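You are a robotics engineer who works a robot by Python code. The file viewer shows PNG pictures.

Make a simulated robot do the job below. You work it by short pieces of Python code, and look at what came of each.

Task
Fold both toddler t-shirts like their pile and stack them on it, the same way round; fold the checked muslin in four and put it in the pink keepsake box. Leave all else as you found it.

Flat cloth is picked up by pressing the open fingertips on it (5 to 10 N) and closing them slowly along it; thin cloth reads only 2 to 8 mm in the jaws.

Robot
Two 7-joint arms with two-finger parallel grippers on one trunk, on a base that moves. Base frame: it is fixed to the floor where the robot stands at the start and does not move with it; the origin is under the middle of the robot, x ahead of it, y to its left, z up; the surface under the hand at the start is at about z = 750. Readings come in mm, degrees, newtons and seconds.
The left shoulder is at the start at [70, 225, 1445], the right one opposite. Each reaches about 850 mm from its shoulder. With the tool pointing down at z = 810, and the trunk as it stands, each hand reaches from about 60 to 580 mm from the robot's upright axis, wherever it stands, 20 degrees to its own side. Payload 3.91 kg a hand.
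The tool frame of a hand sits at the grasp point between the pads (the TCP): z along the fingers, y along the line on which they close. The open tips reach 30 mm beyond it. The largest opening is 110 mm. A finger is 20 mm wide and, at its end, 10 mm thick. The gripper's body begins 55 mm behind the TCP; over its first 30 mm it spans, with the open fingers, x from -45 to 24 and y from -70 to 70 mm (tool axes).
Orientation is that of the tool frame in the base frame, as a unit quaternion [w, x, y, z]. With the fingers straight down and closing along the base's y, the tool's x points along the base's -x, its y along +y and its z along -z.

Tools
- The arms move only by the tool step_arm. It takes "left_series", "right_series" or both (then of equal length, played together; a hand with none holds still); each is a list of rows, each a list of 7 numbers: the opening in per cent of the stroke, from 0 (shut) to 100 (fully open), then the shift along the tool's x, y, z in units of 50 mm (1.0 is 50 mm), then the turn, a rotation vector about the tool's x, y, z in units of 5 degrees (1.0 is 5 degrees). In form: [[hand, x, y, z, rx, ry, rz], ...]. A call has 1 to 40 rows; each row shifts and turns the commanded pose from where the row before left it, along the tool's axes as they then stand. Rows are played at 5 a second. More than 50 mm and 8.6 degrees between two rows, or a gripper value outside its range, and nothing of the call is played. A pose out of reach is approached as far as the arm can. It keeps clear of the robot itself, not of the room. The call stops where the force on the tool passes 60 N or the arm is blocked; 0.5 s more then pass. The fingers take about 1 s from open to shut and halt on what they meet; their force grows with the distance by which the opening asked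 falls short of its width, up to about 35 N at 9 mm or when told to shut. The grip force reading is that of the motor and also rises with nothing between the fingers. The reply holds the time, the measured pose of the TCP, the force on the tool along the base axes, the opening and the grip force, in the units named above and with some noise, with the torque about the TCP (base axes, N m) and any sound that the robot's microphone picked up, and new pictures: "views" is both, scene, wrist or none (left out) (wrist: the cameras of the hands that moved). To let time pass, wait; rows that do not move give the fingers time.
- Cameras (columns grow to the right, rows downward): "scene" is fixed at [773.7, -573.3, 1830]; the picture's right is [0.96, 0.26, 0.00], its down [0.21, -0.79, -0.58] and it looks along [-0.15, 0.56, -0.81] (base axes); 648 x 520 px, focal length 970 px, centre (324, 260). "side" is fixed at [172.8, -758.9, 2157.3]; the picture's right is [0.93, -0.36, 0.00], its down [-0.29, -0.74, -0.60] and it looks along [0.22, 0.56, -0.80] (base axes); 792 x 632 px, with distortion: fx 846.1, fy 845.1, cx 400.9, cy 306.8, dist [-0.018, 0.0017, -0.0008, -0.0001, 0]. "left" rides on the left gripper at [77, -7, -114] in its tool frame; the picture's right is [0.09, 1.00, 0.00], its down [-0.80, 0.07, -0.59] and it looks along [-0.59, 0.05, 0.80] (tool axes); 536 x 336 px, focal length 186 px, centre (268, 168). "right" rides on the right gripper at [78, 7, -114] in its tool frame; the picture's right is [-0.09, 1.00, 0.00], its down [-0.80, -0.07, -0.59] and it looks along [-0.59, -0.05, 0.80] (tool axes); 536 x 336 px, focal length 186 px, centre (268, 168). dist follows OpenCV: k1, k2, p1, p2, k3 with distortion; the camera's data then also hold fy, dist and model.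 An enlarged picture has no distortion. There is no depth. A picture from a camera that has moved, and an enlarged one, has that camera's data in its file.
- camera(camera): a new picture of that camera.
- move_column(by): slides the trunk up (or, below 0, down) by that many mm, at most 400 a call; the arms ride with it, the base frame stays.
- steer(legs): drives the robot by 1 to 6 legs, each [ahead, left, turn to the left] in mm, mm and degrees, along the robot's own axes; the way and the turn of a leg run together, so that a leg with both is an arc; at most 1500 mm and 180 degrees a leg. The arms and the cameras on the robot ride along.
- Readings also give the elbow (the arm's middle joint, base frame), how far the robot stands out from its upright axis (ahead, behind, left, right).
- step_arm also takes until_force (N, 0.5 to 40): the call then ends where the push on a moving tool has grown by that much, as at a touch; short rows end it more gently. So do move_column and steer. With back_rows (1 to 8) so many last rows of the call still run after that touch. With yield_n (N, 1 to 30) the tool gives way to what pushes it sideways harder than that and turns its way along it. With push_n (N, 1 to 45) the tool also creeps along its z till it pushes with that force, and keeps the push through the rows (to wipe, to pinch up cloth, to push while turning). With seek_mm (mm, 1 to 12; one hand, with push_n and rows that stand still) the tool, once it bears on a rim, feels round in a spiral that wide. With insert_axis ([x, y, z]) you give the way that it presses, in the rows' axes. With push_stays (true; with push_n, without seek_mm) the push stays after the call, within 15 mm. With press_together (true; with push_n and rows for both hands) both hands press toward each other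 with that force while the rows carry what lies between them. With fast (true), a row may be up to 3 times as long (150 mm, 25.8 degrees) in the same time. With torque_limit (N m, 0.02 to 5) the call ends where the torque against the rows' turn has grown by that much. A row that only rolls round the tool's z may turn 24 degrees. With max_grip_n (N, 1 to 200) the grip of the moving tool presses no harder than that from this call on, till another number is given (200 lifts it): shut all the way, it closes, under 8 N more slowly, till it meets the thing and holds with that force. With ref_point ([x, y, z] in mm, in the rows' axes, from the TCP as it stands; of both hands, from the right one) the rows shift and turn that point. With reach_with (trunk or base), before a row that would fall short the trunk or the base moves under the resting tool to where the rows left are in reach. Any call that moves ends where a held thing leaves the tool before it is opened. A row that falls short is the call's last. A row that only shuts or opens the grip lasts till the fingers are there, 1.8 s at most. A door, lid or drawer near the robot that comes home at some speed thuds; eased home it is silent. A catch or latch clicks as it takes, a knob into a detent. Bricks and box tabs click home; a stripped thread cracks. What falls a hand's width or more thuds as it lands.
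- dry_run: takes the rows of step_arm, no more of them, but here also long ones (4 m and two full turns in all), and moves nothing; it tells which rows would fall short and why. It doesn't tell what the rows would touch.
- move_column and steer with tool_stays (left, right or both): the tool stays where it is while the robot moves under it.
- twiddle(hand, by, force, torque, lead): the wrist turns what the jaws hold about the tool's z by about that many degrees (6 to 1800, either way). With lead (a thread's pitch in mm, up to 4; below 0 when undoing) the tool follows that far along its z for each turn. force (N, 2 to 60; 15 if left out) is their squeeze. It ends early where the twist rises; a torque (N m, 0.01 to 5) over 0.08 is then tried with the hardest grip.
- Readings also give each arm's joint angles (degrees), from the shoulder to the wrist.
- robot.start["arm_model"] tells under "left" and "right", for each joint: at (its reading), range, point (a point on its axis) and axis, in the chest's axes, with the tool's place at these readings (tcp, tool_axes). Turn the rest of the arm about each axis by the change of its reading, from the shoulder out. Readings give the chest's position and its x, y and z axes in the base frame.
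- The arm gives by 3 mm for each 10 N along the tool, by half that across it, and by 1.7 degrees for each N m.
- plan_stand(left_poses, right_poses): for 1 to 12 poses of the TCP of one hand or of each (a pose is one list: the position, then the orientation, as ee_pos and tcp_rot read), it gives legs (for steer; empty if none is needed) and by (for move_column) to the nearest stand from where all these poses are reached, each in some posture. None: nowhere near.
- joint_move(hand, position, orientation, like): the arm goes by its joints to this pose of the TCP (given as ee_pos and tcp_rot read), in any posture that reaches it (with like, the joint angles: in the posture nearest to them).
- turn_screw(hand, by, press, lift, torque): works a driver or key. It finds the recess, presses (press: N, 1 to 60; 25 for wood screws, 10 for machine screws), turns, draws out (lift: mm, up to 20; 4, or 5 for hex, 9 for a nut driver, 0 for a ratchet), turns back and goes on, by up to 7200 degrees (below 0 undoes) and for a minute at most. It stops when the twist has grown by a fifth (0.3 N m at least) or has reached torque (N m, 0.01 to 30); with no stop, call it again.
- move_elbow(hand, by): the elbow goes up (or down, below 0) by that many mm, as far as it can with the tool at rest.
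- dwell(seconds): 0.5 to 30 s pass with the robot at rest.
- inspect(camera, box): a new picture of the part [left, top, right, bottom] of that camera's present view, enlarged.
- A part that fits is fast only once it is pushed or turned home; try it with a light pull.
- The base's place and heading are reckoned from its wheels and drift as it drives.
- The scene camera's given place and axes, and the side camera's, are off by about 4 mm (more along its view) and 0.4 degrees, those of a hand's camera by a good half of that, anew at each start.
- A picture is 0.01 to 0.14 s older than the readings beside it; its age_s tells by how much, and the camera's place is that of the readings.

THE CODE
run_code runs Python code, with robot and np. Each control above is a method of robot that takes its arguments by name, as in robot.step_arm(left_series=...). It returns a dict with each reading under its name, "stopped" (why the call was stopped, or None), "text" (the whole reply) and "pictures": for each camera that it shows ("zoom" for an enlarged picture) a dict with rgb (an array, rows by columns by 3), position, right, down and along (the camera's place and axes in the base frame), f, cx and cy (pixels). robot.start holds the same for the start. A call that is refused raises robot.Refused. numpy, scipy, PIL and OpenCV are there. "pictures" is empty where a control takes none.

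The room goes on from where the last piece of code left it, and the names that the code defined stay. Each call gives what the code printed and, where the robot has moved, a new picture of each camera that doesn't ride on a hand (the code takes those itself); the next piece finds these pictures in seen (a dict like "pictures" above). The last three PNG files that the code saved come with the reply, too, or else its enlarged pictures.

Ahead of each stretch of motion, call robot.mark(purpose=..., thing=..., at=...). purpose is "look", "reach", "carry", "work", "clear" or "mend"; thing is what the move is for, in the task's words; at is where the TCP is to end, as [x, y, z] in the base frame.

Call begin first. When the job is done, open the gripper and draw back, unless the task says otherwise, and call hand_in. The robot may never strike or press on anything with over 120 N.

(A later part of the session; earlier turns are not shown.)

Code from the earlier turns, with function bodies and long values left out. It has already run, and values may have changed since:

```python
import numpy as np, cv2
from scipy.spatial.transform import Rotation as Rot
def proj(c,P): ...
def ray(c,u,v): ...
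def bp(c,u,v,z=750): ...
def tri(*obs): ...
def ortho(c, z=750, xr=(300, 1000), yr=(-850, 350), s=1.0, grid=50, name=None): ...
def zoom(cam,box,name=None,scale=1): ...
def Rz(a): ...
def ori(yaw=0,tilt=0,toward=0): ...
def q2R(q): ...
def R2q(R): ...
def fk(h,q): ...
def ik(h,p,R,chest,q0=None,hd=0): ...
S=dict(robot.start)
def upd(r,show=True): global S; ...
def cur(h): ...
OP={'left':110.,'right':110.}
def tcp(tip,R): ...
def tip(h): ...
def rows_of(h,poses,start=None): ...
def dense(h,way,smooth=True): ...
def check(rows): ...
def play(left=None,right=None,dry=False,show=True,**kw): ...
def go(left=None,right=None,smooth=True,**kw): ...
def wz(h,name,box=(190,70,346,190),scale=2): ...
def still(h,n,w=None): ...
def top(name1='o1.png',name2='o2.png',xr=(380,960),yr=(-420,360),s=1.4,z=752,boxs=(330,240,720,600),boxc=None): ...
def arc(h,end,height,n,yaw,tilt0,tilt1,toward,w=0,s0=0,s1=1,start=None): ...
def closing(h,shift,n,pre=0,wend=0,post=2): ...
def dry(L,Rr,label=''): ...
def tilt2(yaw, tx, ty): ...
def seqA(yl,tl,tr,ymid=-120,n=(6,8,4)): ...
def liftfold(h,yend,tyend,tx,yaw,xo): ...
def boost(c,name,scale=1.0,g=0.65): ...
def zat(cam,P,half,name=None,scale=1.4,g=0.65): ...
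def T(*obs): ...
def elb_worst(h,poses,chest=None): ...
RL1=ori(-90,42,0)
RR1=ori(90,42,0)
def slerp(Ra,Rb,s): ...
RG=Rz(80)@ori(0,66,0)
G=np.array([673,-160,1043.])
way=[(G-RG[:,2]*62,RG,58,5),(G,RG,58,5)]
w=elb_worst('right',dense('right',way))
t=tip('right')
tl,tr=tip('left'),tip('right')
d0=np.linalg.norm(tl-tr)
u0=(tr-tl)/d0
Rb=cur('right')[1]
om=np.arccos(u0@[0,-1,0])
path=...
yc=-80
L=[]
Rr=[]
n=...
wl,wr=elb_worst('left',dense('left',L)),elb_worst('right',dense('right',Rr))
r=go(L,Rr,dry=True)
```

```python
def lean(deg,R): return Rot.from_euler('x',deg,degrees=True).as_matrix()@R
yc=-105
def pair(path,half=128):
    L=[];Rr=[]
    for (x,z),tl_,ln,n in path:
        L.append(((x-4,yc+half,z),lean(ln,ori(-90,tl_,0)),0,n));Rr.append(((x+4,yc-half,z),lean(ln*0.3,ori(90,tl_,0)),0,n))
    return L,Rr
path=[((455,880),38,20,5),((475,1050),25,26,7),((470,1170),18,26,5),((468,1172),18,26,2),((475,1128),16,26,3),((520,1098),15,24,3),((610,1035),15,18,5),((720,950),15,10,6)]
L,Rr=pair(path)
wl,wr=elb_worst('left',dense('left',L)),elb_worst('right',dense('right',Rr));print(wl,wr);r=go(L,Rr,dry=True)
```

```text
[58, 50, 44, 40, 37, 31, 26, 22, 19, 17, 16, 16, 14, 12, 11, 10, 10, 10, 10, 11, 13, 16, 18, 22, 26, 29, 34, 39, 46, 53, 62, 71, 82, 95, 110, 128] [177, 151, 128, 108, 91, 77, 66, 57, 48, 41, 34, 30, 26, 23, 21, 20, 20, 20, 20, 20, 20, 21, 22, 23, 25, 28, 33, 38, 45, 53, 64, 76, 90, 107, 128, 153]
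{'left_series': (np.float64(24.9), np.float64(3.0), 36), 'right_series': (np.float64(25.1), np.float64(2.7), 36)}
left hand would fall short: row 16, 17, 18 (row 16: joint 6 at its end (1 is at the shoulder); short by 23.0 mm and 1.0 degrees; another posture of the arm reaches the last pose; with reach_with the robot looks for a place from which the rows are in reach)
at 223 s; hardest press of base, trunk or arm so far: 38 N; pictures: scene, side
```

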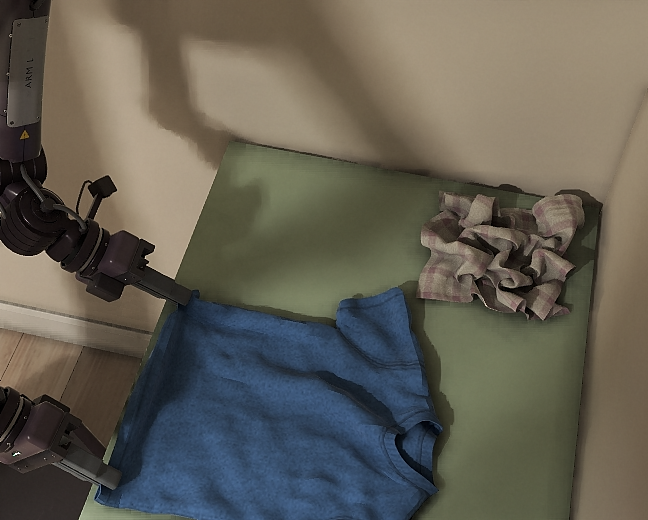

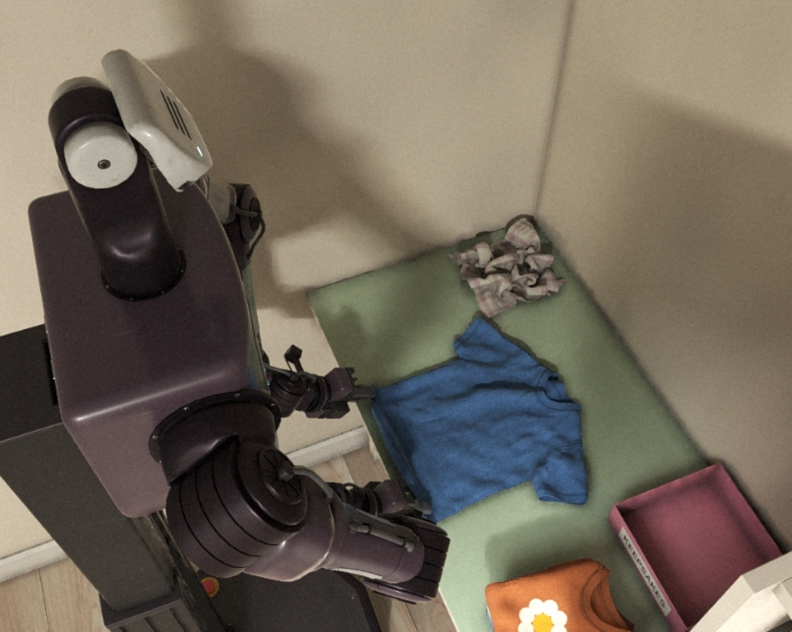

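```python
for tp,ln,xh in [(30,22,485),(36,20,490),(42,18,495),(30,15,490)]:
    path=[((465,880),44,ln*0.8,5),((xh+5,1050),tp+4,ln,7),((xh,1165),tp,ln,5),((xh-2,1167),tp,ln,2),((xh+5,1126),tp-2,ln,3),((xh+50,1096),tp-5,ln,3),((xh+135,1035),20,15,5),((730,955),15,10,6)]
    L,Rr=pair(path)
    print(tp,ln,xh,min(elb_worst('left',dense('left',L))),min(elb_worst('right',dense('right',Rr))));r=go(L,Rr,dry=True)
```

```text
30 22 485 -10 21
{'left_series': (np.float64(25.0), np.float64(1.9), 36), 'right_series': (np.float64(25.1), np.float64(1.6), 36)}
every row is in reach
36 20 490 -19 22
{'left_series': (np.float64(24.8), np.float64(2.4), 36), 'right_series': (np.float64(24.9), np.float64(2.2), 36)}
every row is in reach
42 18 495 -28 25
{'left_series': (np.float64(24.6), np.float64(3.5), 36), 'right_series': (np.float64(24.7), np.float64(3.4), 36)}
every row is in reach
30 15 490 -25 22
{'left_series': (np.float64(25.2), np.float64(1.5), 36), 'right_series': (np.float64(25.2), np.float64(1.4), 36)}
every row is in reach
at 223 s; hardest press of base, trunk or arm so far: 38 N; pictures: scene, side
```

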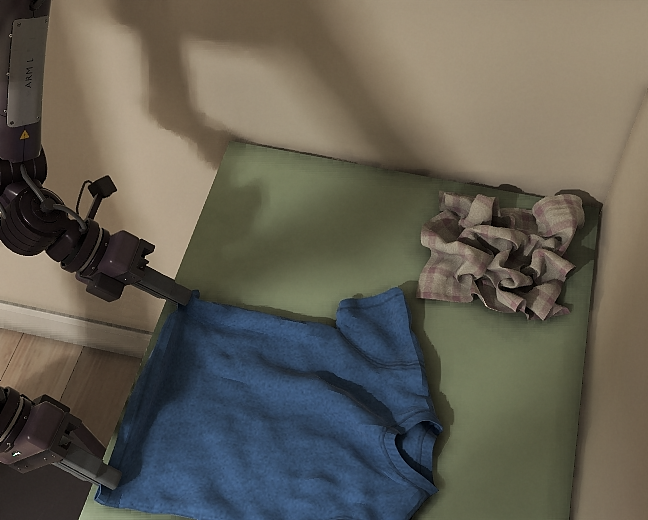

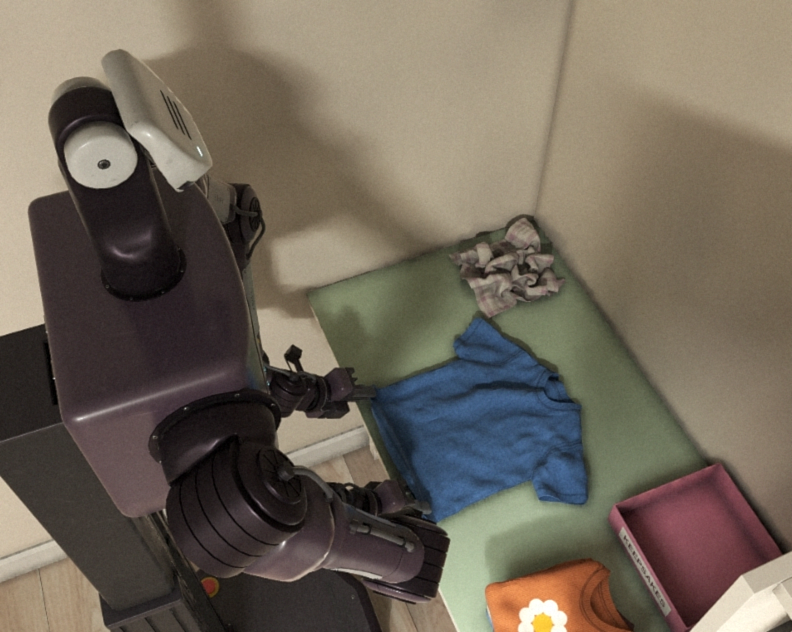

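```python
best=None
for yc,tp,ln,xh in [(-112,28,28,490),(-115,30,30,490),(-118,32,30,495),(-120,28,26,495)]:
    path=[((465,880),42,ln*0.8,5),((xh+5,1050),tp+2,ln,7),((xh,1165),tp,ln,5),((xh-2,1167),tp,ln,2),((xh+5,1126),tp-2,ln,3),((xh+50,1096),tp-5,ln,3),((xh+135,1035),20,20,5),((735,955),15,10,6)]
    L,Rr=pair(path);m=min(elb_worst('left',dense('left',L))+elb_worst('right',dense('right',Rr)))
    print(yc,tp,ln,xh,m);r=go(L,Rr,dry=True)
    if m>=8 and 'every row' in r['text']: best=(L,Rr);break
if best:
    robot.mark(purpose='mend',thing='blue t-shirt',at=[730,yc-128,984])
    go(*best)
    s1=zat('side',(620,-110,800),330,'z1.png',1.3);s2=zat('scene',(620,-110,800),300,'z3.png',1.5)
    s4=zoom('right',(100,0,536,270));boost(s4,'z2.png',2)
```

```text
-112 28 28 490 14
{'left_series': (np.float64(25.2), np.float64(2.9), 36), 'right_series': (np.float64(25.3), np.float64(2.1), 36)}
left hand would fall short: row 17, 18 (row 17: joint 6 at its end (1 is at the shoulder); short by 4.0 mm and 0.0 degrees; another posture of the arm reaches the last pose; with reach_with the robot looks for a place from which the rows are in reach)
-115 30 30 490 19
{'left_series': (np.float64(25.2), np.float64(3.2), 36), 'right_series': (np.float64(25.2), np.float64(2.2), 36)}
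left hand would fall short: row 17, 18 (row 17: joint 6 at its end (1 is at the shoulder); short by 4.0 mm and 0.0 degrees; another posture of the arm reaches the last pose; with reach_with the robot looks for a place from which the rows are in reach)
-118 32 30 495 20
{'left_series': (np.float64(25.4), np.float64(3.2), 36), 'right_series': (np.float64(25.3), np.float64(2.2), 36)}
every row is in reach
t 231.9 stopped: None
  left [723.6   6.1 983.7] z [ 0.26  0.17 -0.95] x [-0.    0.98  0.17] F [2.1, -2.0, 0.8] w 2.3 g 34.9 elb [316.0, 53.0, 1192.0] q [30, 4, -19, 61, 4, -76, -79]
  right [ 731.2 -248.5  982. ] z [ 0.25  0.05 -0.97] x [ 0.01 -1.   -0.05] F [-0.6, 1.2, 1.9] w 2.9 g 6.8 elb [344.0, -382.0, 1214.0] q [37, -5, -18, 50, -17, -70, -54]
  base [82.8, -184.9, 0.1] chest [88.2, -187.5, 1441.5]
   ["left joints allow a turn about the tool's z of: [230.0, -110.0]", "right joints allow a turn about the tool's z of: [60.0, -240.0]", 'hardest press of base, trunk or arm so far: 38 N', 'stops so far: 1']
at 233 s; hardest press of base, trunk or arm so far: 38 N; pictures: scene, side, z1.png, z3.png, z2.png
```

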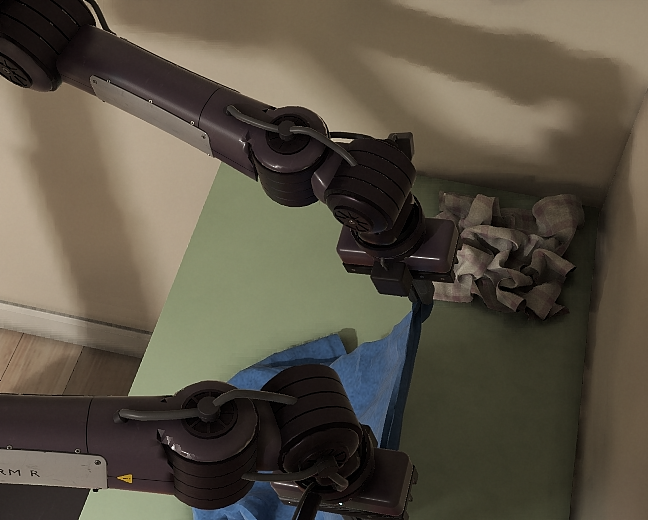

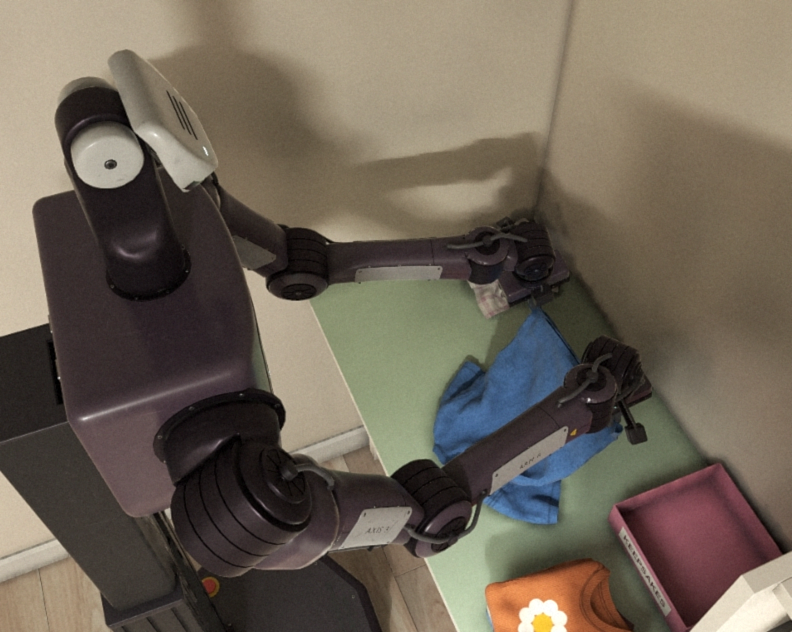

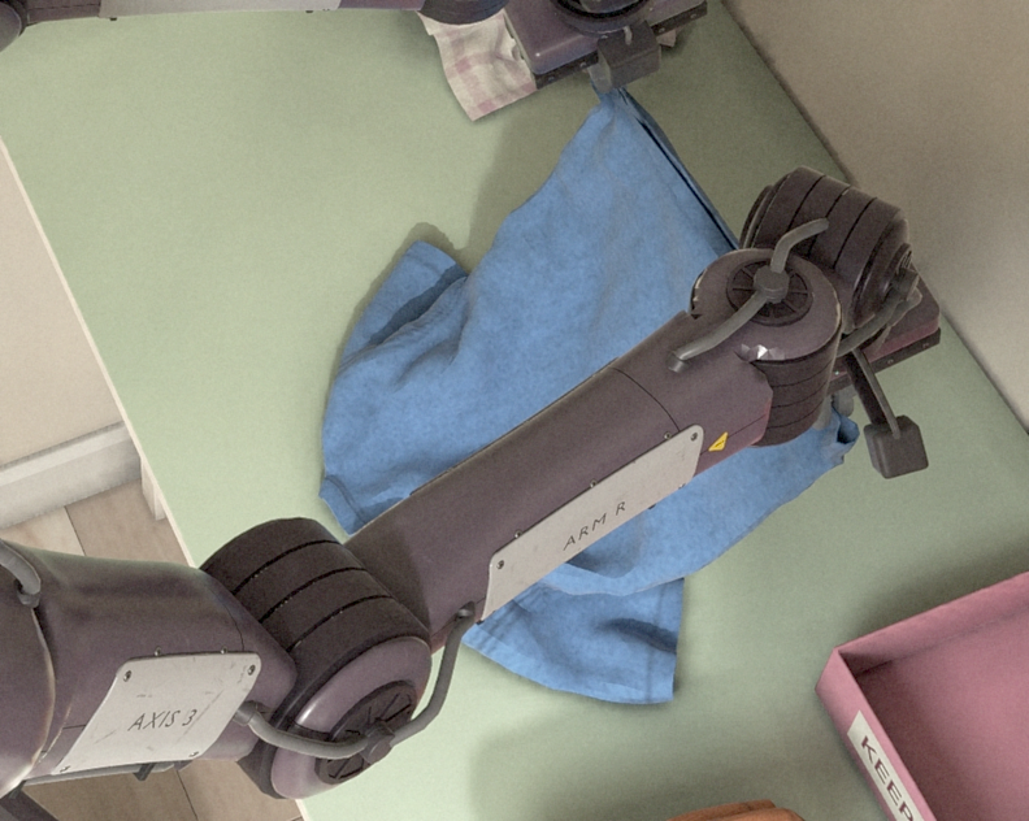

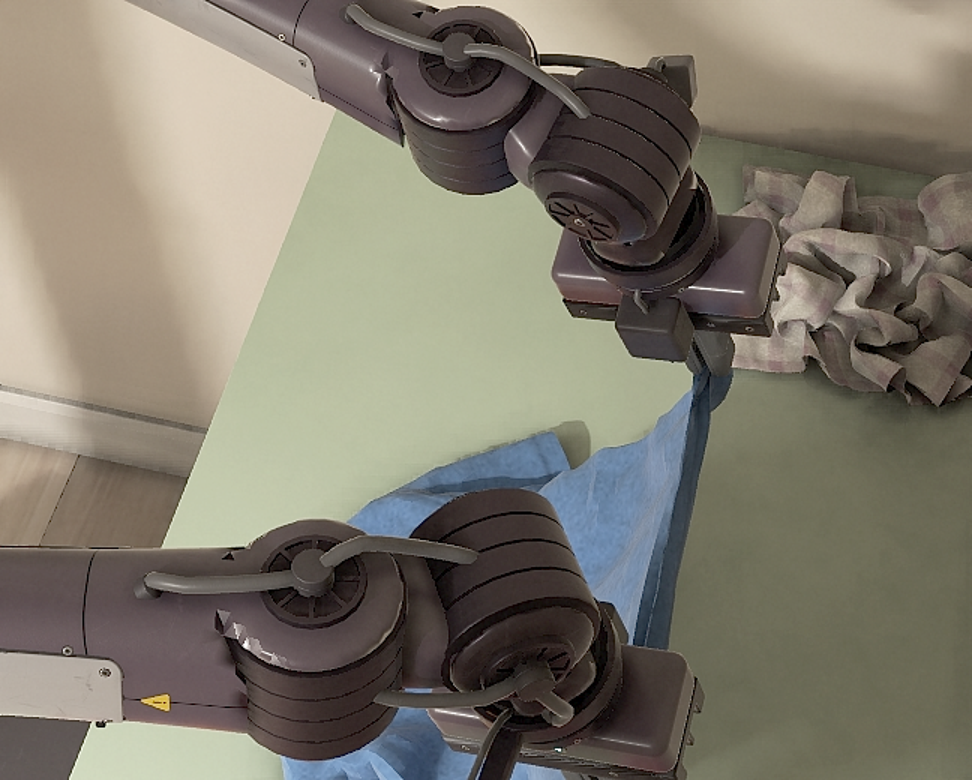

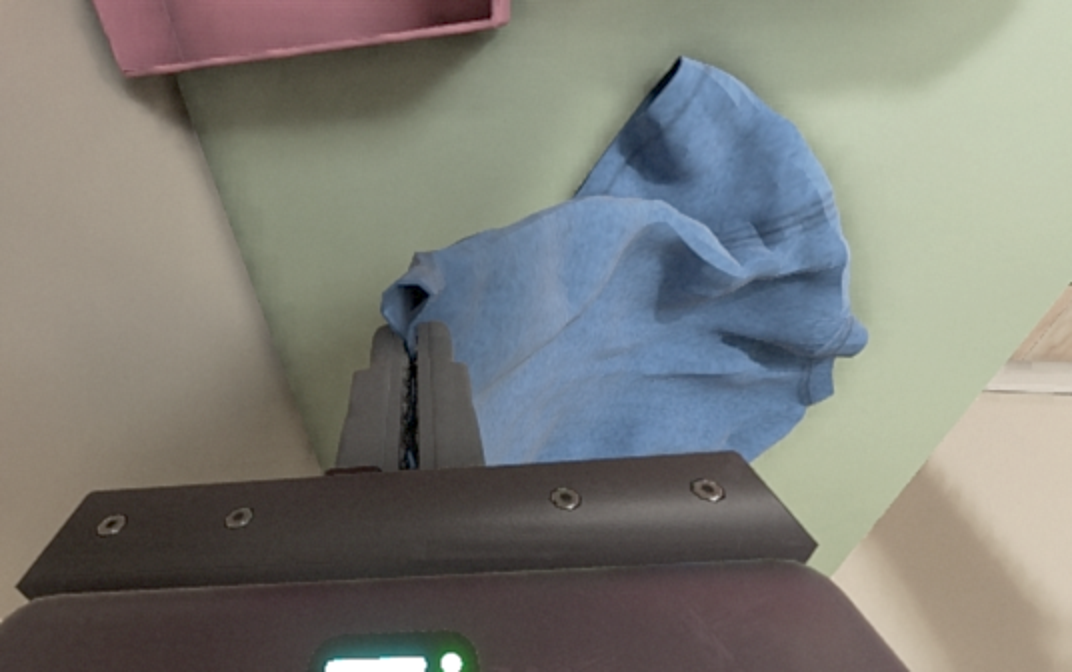

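```python
robot.mark(purpose='work',thing='blue t-shirt',at=[858,-246,795])
upd(robot.steer(legs=[[125,20,0]],tool_stays='both'),False)
yc=-118
L,Rr=pair([((800,890),12,5,5)]);print(min(elb_worst('left',dense('left',L))),min(elb_worst('right',dense('right',Rr))));r=go(L,Rr,dry=True)
if 'every row' in r['text']:
    go(L,Rr,show=False)
    upd(robot.move_column(by=-100))
    a,b=top(xr=(380,960),yr=(-420,260),s=1.5,boxs=(360,280,720,600))
```

```text
67 76
{'left_series': (np.float64(18.9), np.float64(1.2), 5), 'right_series': (np.float64(18.5), np.float64(0.7), 5)}
every row is in reach
t 239.7 stopped: None
  left [789.8   6.8 819.7] z [ 0.21  0.08 -0.97] x [0.   1.   0.09] F [1.9, -1.2, 0.6] w 2.3 g 34.3 elb [398.0, 63.0, 1068.0] q [21, 2, -15, 64, 2, -72, -78]
  right [ 797.5 -246.7  819.8] z [ 0.21  0.02 -0.98] x [-0.   -1.   -0.02] F [0.1, 0.9, 1.1] w 2.9 g 6.7 elb [430.0, -381.0, 1086.0] q [28, -1, -22, 55, -17, -68, -52]
  base [203.2, -169.0, -0.2] chest [209.4, -167.8, 1342.0]
at 240 s; hardest press of base, trunk or arm so far: 38 N; pictures: scene, side, o1.png, o2.png
```

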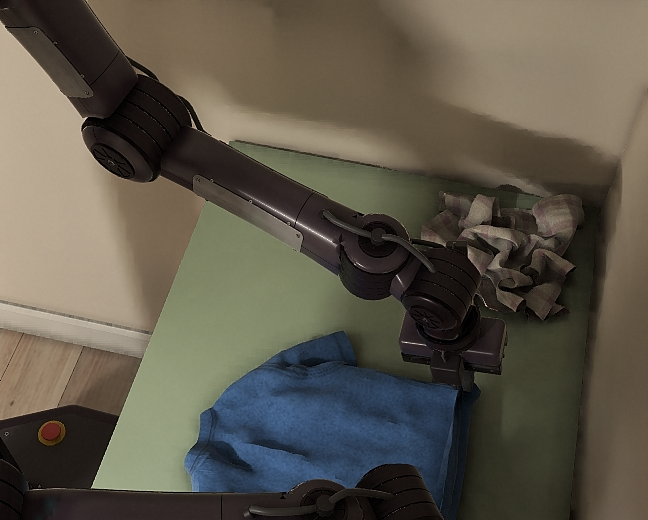

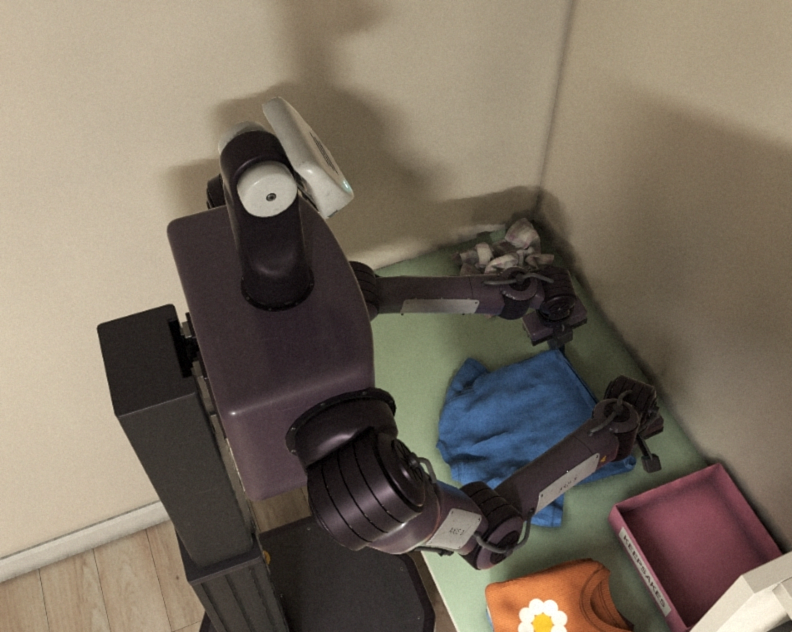

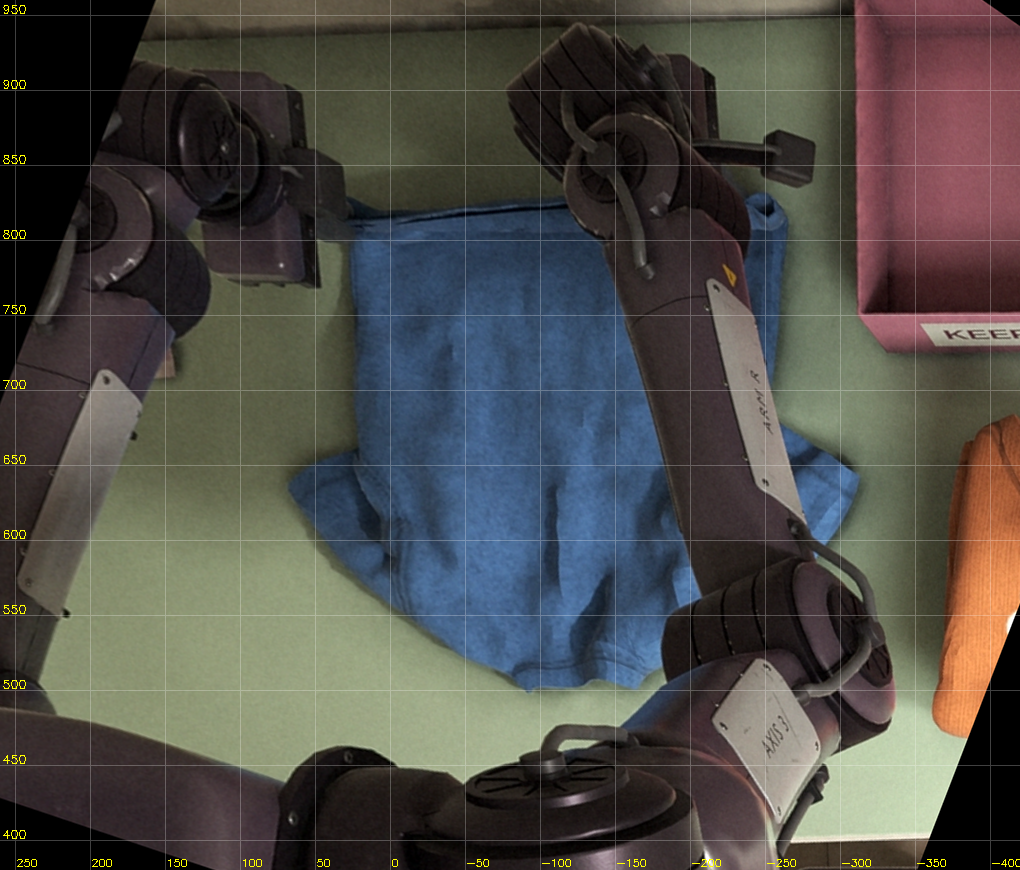

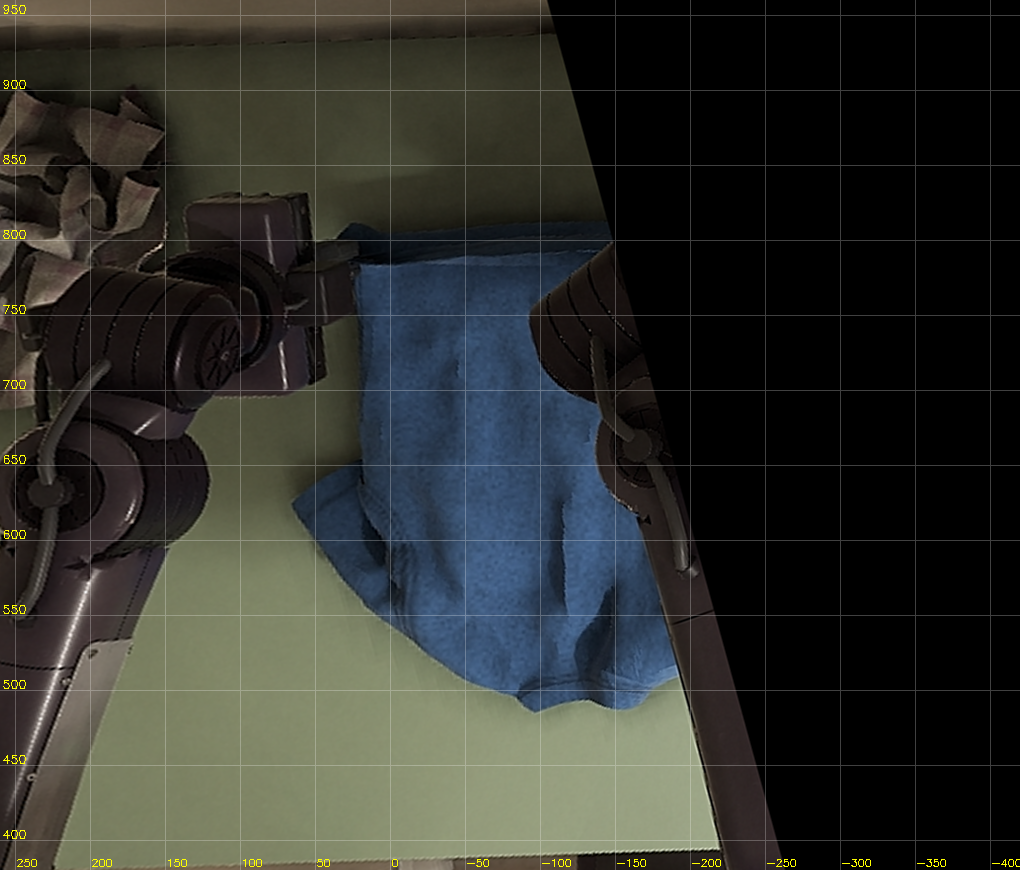

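```python
import inspect as _i
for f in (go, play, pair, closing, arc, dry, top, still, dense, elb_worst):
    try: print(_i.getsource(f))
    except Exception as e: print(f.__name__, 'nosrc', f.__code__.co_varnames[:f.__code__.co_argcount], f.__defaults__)
print(tip('left'), tip('right'), OP)
top((380,960),(-640,380),1.0)
```

```text
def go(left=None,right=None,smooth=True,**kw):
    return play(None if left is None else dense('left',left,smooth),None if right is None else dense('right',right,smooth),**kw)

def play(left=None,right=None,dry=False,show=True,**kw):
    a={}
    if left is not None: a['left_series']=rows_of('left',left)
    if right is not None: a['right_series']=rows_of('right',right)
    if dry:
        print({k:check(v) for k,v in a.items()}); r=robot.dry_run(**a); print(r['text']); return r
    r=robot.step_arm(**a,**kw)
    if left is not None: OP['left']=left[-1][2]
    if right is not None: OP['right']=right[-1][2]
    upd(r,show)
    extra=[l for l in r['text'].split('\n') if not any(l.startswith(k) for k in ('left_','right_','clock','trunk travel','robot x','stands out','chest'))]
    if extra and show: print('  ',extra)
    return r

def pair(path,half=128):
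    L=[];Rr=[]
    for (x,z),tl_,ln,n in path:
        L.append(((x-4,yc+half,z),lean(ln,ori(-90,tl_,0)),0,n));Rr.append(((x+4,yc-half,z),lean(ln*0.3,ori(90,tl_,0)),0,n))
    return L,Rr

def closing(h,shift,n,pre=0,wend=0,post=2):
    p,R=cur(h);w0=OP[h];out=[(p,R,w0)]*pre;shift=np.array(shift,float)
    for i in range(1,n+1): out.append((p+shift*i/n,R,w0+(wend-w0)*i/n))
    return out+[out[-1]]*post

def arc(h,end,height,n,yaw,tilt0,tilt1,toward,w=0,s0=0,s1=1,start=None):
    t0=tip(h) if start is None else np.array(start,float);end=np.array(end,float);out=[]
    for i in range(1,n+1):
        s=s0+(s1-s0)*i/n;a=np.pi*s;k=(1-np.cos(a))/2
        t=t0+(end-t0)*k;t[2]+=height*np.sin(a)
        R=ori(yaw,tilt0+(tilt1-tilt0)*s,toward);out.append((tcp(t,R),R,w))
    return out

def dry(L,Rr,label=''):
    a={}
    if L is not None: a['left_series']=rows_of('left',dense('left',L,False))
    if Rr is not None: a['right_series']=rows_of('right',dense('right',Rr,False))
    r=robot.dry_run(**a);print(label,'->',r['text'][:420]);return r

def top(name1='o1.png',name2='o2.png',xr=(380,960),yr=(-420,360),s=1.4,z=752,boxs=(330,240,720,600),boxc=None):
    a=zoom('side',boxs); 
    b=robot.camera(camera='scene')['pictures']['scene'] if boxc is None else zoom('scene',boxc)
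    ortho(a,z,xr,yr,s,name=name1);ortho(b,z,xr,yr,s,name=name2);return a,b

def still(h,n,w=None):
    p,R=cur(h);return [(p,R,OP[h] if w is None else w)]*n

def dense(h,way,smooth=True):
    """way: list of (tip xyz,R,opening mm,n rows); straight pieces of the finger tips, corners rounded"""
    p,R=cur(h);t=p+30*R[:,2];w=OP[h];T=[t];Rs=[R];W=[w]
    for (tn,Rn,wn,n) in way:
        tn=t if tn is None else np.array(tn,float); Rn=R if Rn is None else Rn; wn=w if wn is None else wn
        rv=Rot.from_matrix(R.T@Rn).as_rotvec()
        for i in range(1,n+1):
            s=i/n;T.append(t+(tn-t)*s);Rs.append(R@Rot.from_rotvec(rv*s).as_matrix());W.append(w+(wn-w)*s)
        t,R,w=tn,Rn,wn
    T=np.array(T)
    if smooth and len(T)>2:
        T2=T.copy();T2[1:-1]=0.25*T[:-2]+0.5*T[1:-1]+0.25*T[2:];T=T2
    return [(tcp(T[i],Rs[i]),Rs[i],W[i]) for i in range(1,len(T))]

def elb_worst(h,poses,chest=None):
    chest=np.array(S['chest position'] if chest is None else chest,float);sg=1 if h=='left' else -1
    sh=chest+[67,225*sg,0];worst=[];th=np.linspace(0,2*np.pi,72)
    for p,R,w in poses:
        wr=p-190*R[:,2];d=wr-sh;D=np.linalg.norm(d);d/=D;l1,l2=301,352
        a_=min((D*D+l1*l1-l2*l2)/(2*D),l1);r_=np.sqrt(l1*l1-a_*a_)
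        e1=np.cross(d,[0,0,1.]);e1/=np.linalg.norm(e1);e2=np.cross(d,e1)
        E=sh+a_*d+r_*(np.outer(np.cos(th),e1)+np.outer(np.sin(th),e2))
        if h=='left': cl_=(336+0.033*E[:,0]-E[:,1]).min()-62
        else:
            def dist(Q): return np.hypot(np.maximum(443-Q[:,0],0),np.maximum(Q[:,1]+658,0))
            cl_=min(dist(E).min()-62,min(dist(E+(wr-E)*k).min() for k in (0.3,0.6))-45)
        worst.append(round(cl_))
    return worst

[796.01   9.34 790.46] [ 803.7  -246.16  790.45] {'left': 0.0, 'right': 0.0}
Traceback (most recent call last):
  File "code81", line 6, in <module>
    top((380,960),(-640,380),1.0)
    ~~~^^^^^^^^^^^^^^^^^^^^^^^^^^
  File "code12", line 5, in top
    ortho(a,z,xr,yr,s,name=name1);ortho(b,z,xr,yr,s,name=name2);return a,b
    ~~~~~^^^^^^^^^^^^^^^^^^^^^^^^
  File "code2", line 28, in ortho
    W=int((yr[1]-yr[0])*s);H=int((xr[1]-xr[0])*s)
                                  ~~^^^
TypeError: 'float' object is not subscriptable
at 240 s; hardest press of base, trunk or arm so far: 38 N; pictures: 354_zoom.png
```

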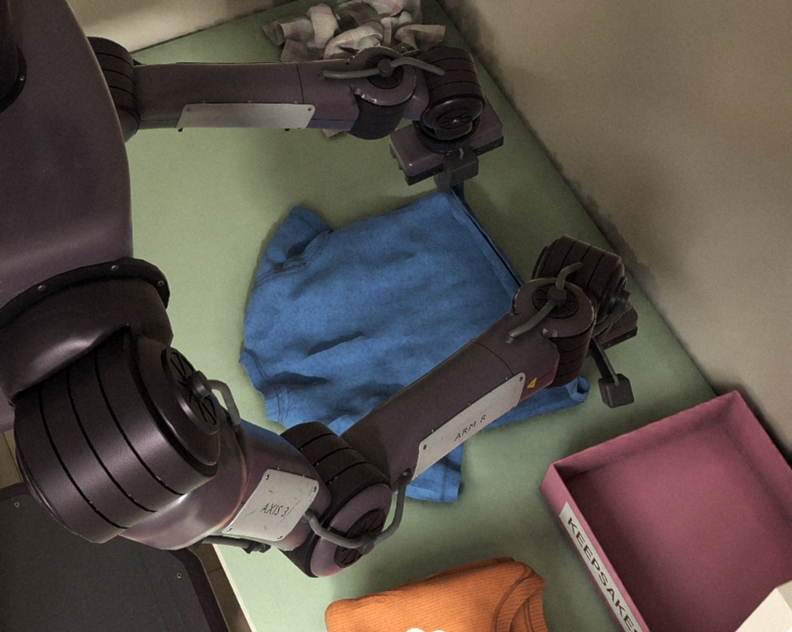

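```python
a,b=top(xr=(380,960),yr=(-420,360),s=1.4)
yc=-118
L,Rr=pair([((830,780),16,0,3),((862,769),20,0,4)])
dry(L,Rr,'on')
print(elb_worst('left',dense('left',L)),elb_worst('right',dense('right',Rr)))
print(cur('left')[1].round(2),cur('right')[1].round(2))
print({k:v for k,v in S.items() if k not in('pictures','text')})
```

```text
on -> every row is in reach
[123, 127, 130, 138, 146, 155, 164] [158, 168, 179, 189, 201, 214, 233]
[[ 0.    0.98  0.21]
 [ 1.   -0.02  0.08]
 [ 0.09  0.21 -0.97]] [[-0.   -0.98  0.21]
 [-1.    0.01  0.02]
 [-0.02 -0.21 -0.98]]
{'stopped': None, 'clock': 239.7, 'left_ee_pos': [789.8, 6.8, 819.7], 'left_tcp_rot': [0.043, 0.706, 0.699, 0.104], 'left_ft_force': [1.9, -1.2, 0.6], 'left_wrist_torque': [0.05, 0.15, -0.08], 'left_gripper_width': 2.3, 'left_grip_force': 34.3, 'left_joint angles': [20.7, 2.3, -15.0, 63.8, 1.5, -72.5, -78.0], 'left_elbow': [398.0, 63.0, 1068.0], 'right_ee_pos': [797.5, -246.7, 819.8], 'right_tcp_rot': [0.08, -0.702, 0.705, -0.067], 'right_ft_force': [0.1, 0.9, 1.1], 'right_wrist_torque': [0.12, -0.01, -0.19], 'right_gripper_width': 2.9, 'right_grip_force': 6.7, 'right_joint angles': [27.9, -1.0, -22.5, 54.7, -16.8, -68.4, -52.1], 'right_elbow': [430.0, -381.0, 1086.0], 'trunk travel left (down, up)': [-837.0, 103.0], 'robot x, y, heading': [203.2, -169.0, -0.2], 'stands out': [640.0, 260.0, 290.0, 280.0], 'chest position': [209.4, -167.8, 1342.0], 'chest axes': [[1.0, -0.0018, -0.0039], [0.0018, 1.0, -0.0003], [0.0039, 0.0003, 1.0]], 'arm_model': {'left': {'at': [-24.61, 4.52, -8.35, 120.59, 5.45, -95.45, 3.83], 'range': [[-66.0, 170.0], [-23.0, 147.0], [-147.0, 147.0], [2.0, 144.0], [-84.0, 84.0], [-115.0, 115.0], [-172.0, 172.0]], 'point': [[66.9, 154.6, 0.4], [66.9, 224.6, 0.4], [29.7, 231.7, -81.2], [-39.1, 245.4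, -280.2], [242.5, 198.3, -271.7], [317.0, 193.1, -264.2], [317.3, 193.1, -319.2]], 'axis': [[0.0, -1.0, -0.0003], [0.9101, 0.0001, -0.4145], [0.4132, -0.0791, 0.9072], [-0.1645, -0.9863, -0.011], [-0.1, 0.0056, 0.995], [-0.0705, -0.9975, -0.0015], [-0.0054, -0.0011, 1.0]], 'slides': [False, False, False, False, False, False, False], 'tcp': [318.0, 193.3, -454.2], 'tool_axes': [[-1.0, 0.0037, -0.0054], [0.0037, 1.0, 0.0012], [0.0054, 0.0011, -1.0]]}, 'right': {'at': [-1.04, 0.37, -17.88, 96.11, 0.67, -94.97, 17.15], 'range': [[-66.0, 170.0], [-23.0, 147.0], [-147.0, 147.0], [2.0, 144.0], [-84.0, 84.0], [-115.0, 115.0], [-172.0, 172.0]], 'point': [[66.9, -155.4, 0.3], [66.9, -225.4, 0.3], [65.5, -226.0, -89.7], [81.1, -221.1, -300.0], [353.0, -133.4, -294.5], [424.3, -111.3, -287.7], [424.5, -111.2, -342.7]], 'axis': [[0.0, -1.0, -0.0003], [-0.9999, 0.0, 0.016], [-0.016, -0.0061, -0.9999], [0.3071, -0.9517, 0.0009], [0.0854, 0.0266, -0.996], [0.296, -0.9552, -0.0001], [0.0027, 0.0009, -1.0]], 'slides': [False, False, False, False, False, False, False], 'tcp': [424.8, -111.1, -477.7], 'tool_axes': [[-1.0, -0.0012, -0.0027], [-0.0012, 1.0, 0.0009], [0.0027, 0.0009, -1.0]]}}, "left joints allow a turn about the tool's z of": [230.0, -70.0], "right joints allow a turn about the tool's z of": [60.0, -240.0], 'left_mean force': [2.23, -0.53, -0.24], 'right_mean force': [3.68, -4.61, 3.67], 'right hand out of reach, approached as far as the arm can': 'row 1', 'the left forearm leant on something, up to 45 N': '', 'hardest press of base, trunk or arm so far': '38 N', 'stops so far': 1, 'stopped in row 10 (left hand)': 'the arm was blocked (forearm on something outside); the commanded pose is now the measured one'}
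at 240 s; hardest press of base, trunk or arm so far: 38 N; pictures: scene, side, o1.png, o2.png
```

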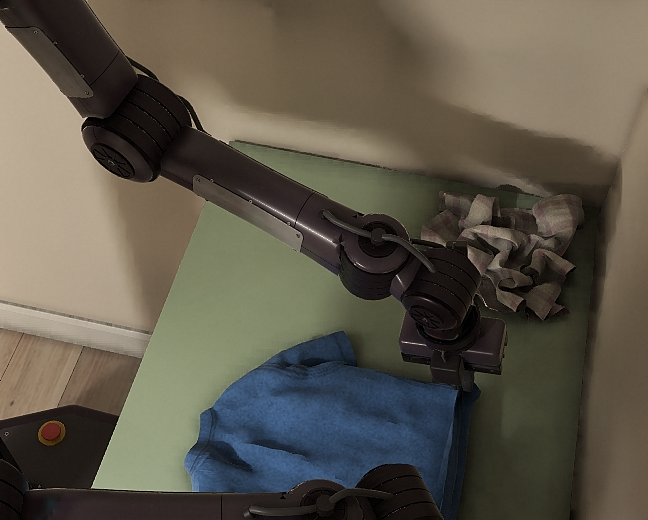

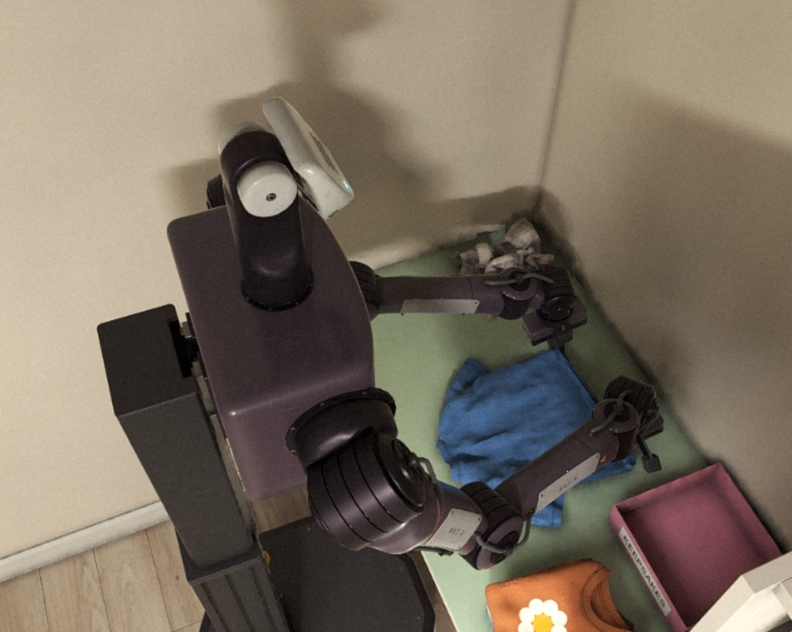

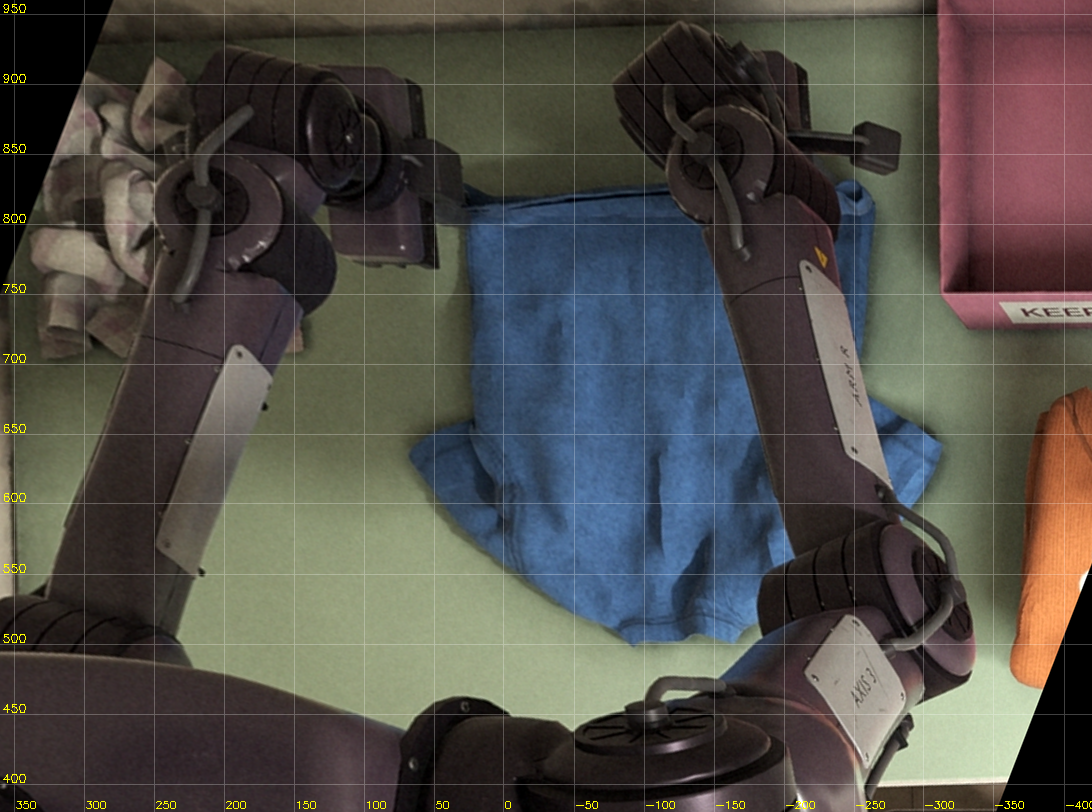

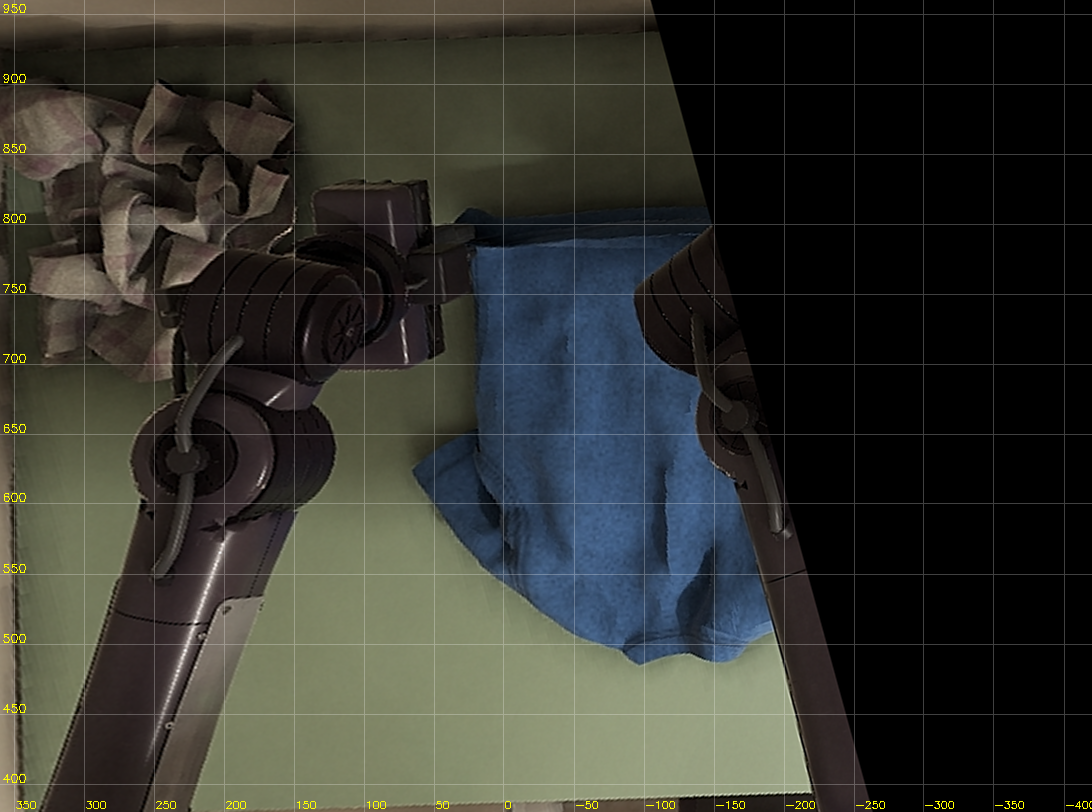

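```python
robot.mark(purpose="work",thing="blue toddler t-shirt",at=[850,-118,797])
L,Rr=pair([((828,781),16,0,3),((858,769),20,0,4)])
go(L,Rr)
a,b=top(xr=(380,960),yr=(-420,360),s=1.4)
```

```text
t 241.5 stopped: None
  left [844.5  10.2 796.4] z [ 0.34 -0.   -0.94] x [ 0.  1. -0.] F [1.6, -0.5, 0.8] w 2.3 g 35.1 elb [434.0, 54.0, 1087.0] q [28, 0, -9, 48, -3, -55, -79]
  right [ 853.3 -245.8  796. ] z [ 0.34  0.01 -0.94] x [ 0.   -1.   -0.01] F [-1.5, 1.0, 2.0] w 2.9 g 6.8 elb [475.0, -364.0, 1121.0] q [39, -4, -29, 33, -10, -51, -54]
  base [203.2, -169.0, -0.2] chest [210.8, -167.6, 1342.0]
   ["left joints allow a turn about the tool's z of: [230.0, -60.0]", "right joints allow a turn about the tool's z of: [60.0, -180.0]", 'hardest press of base, trunk or arm so far: 38 N', 'stops so far: 1']
at 242 s; hardest press of base, trunk or arm so far: 38 N; pictures: scene, side, o1.png, o2.png
```

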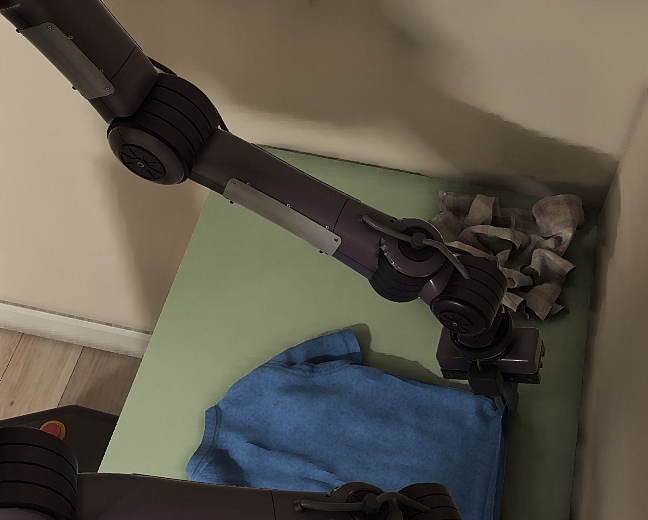

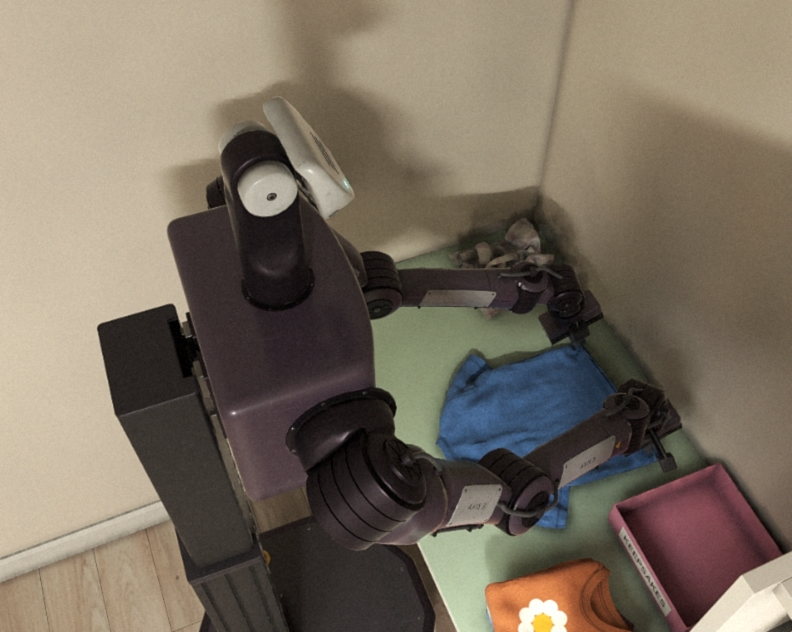

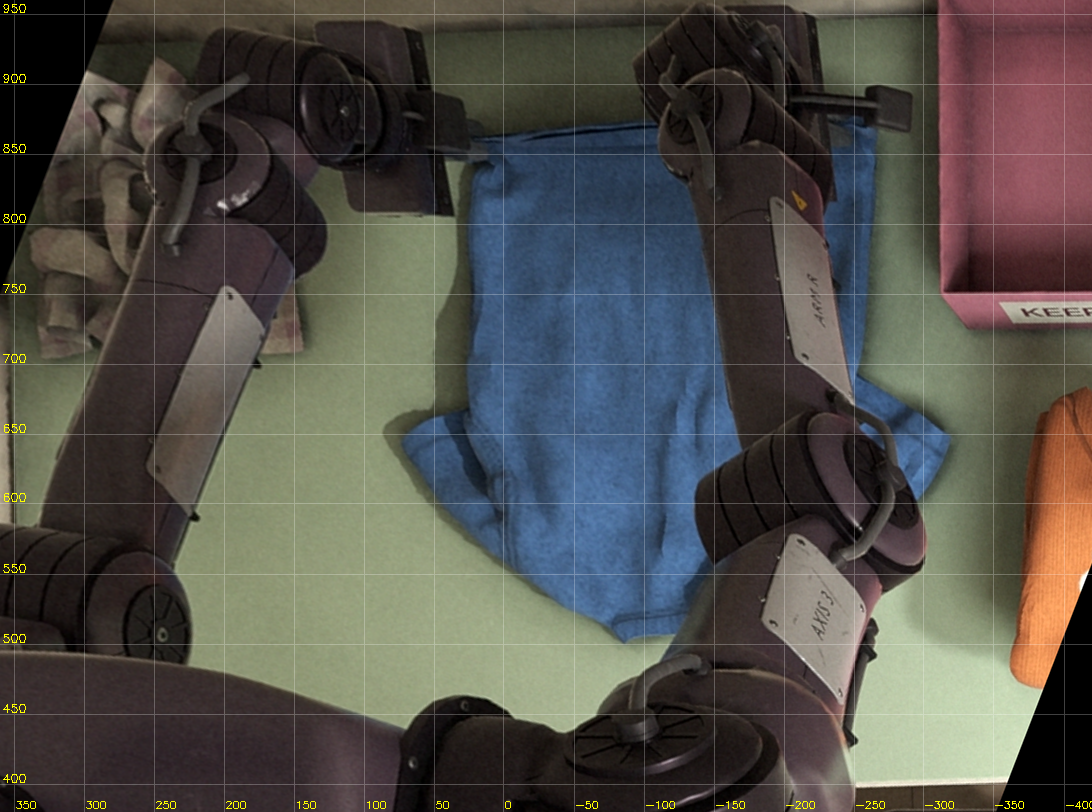

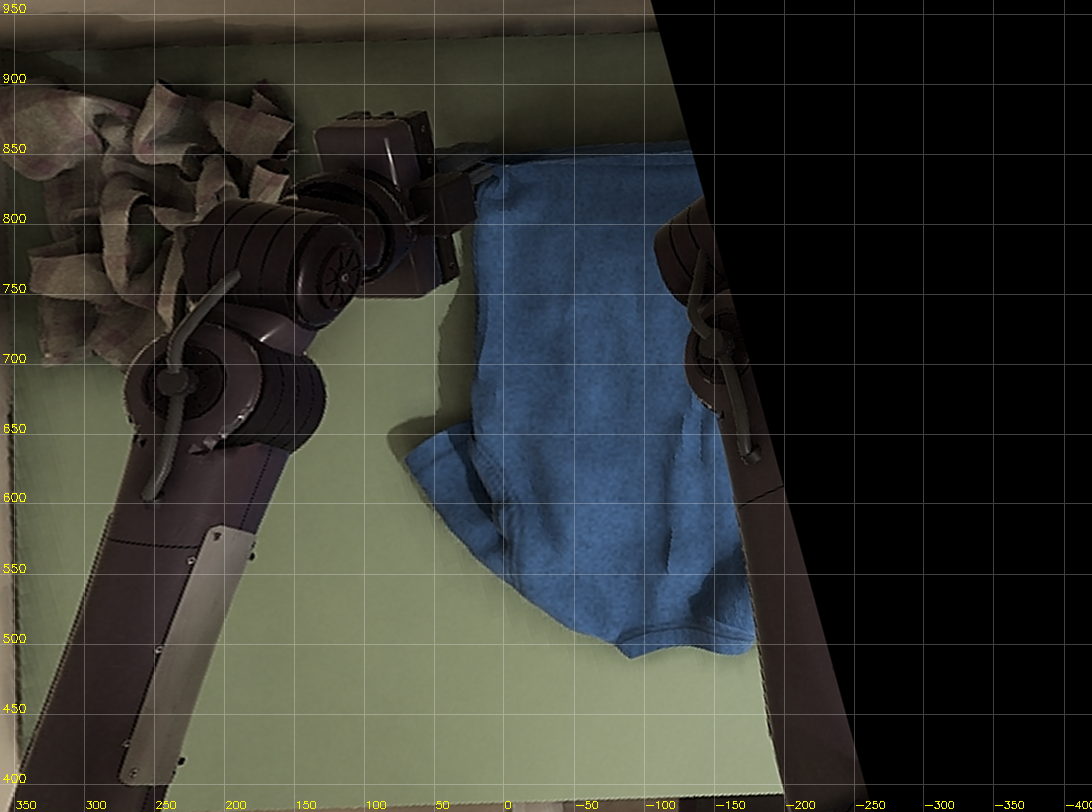

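```python
RL=ori(-90,22,0);RR=ori(90,22,0)
L=[((856,10,766),RL,14,3),((872,10,768),RL,26,3),((882,10,778),RL,28,2),((865,20,830),ori(-80,20,0),34,3),((740,60,880),ori(-55,12,0),40,5),((640,70,860),ori(-35,8,0),40,4)]
Rr=[((864,-246,766),RR,14,3),((880,-246,768),RR,26,3),((888,-246,778),RR,28,2),((868,-250,835),ori(80,20,0),34,3),((740,-290,890),ori(55,12,0),40,5),((640,-305,870),ori(35,8,0),40,4)]
dry(L,Rr,'release')
print(elb_worst('left',dense('left',L)),elb_worst('right',dense('right',Rr)))
```

```text
release -> every row is in reach
[157, 157, 157, 162, 169, 175, 179, 173, 156, 136, 115, 92, 69, 48, 30, 14, 3, -6, -14, -21] [220, 218, 218, 228, 245, 271, 271, 248, 210, 181, 154, 127, 101, 78, 57, 40, 27, 17, 8, -1]
at 242 s; hardest press of base, trunk or arm so far: 38 N; pictures: scene, side
```

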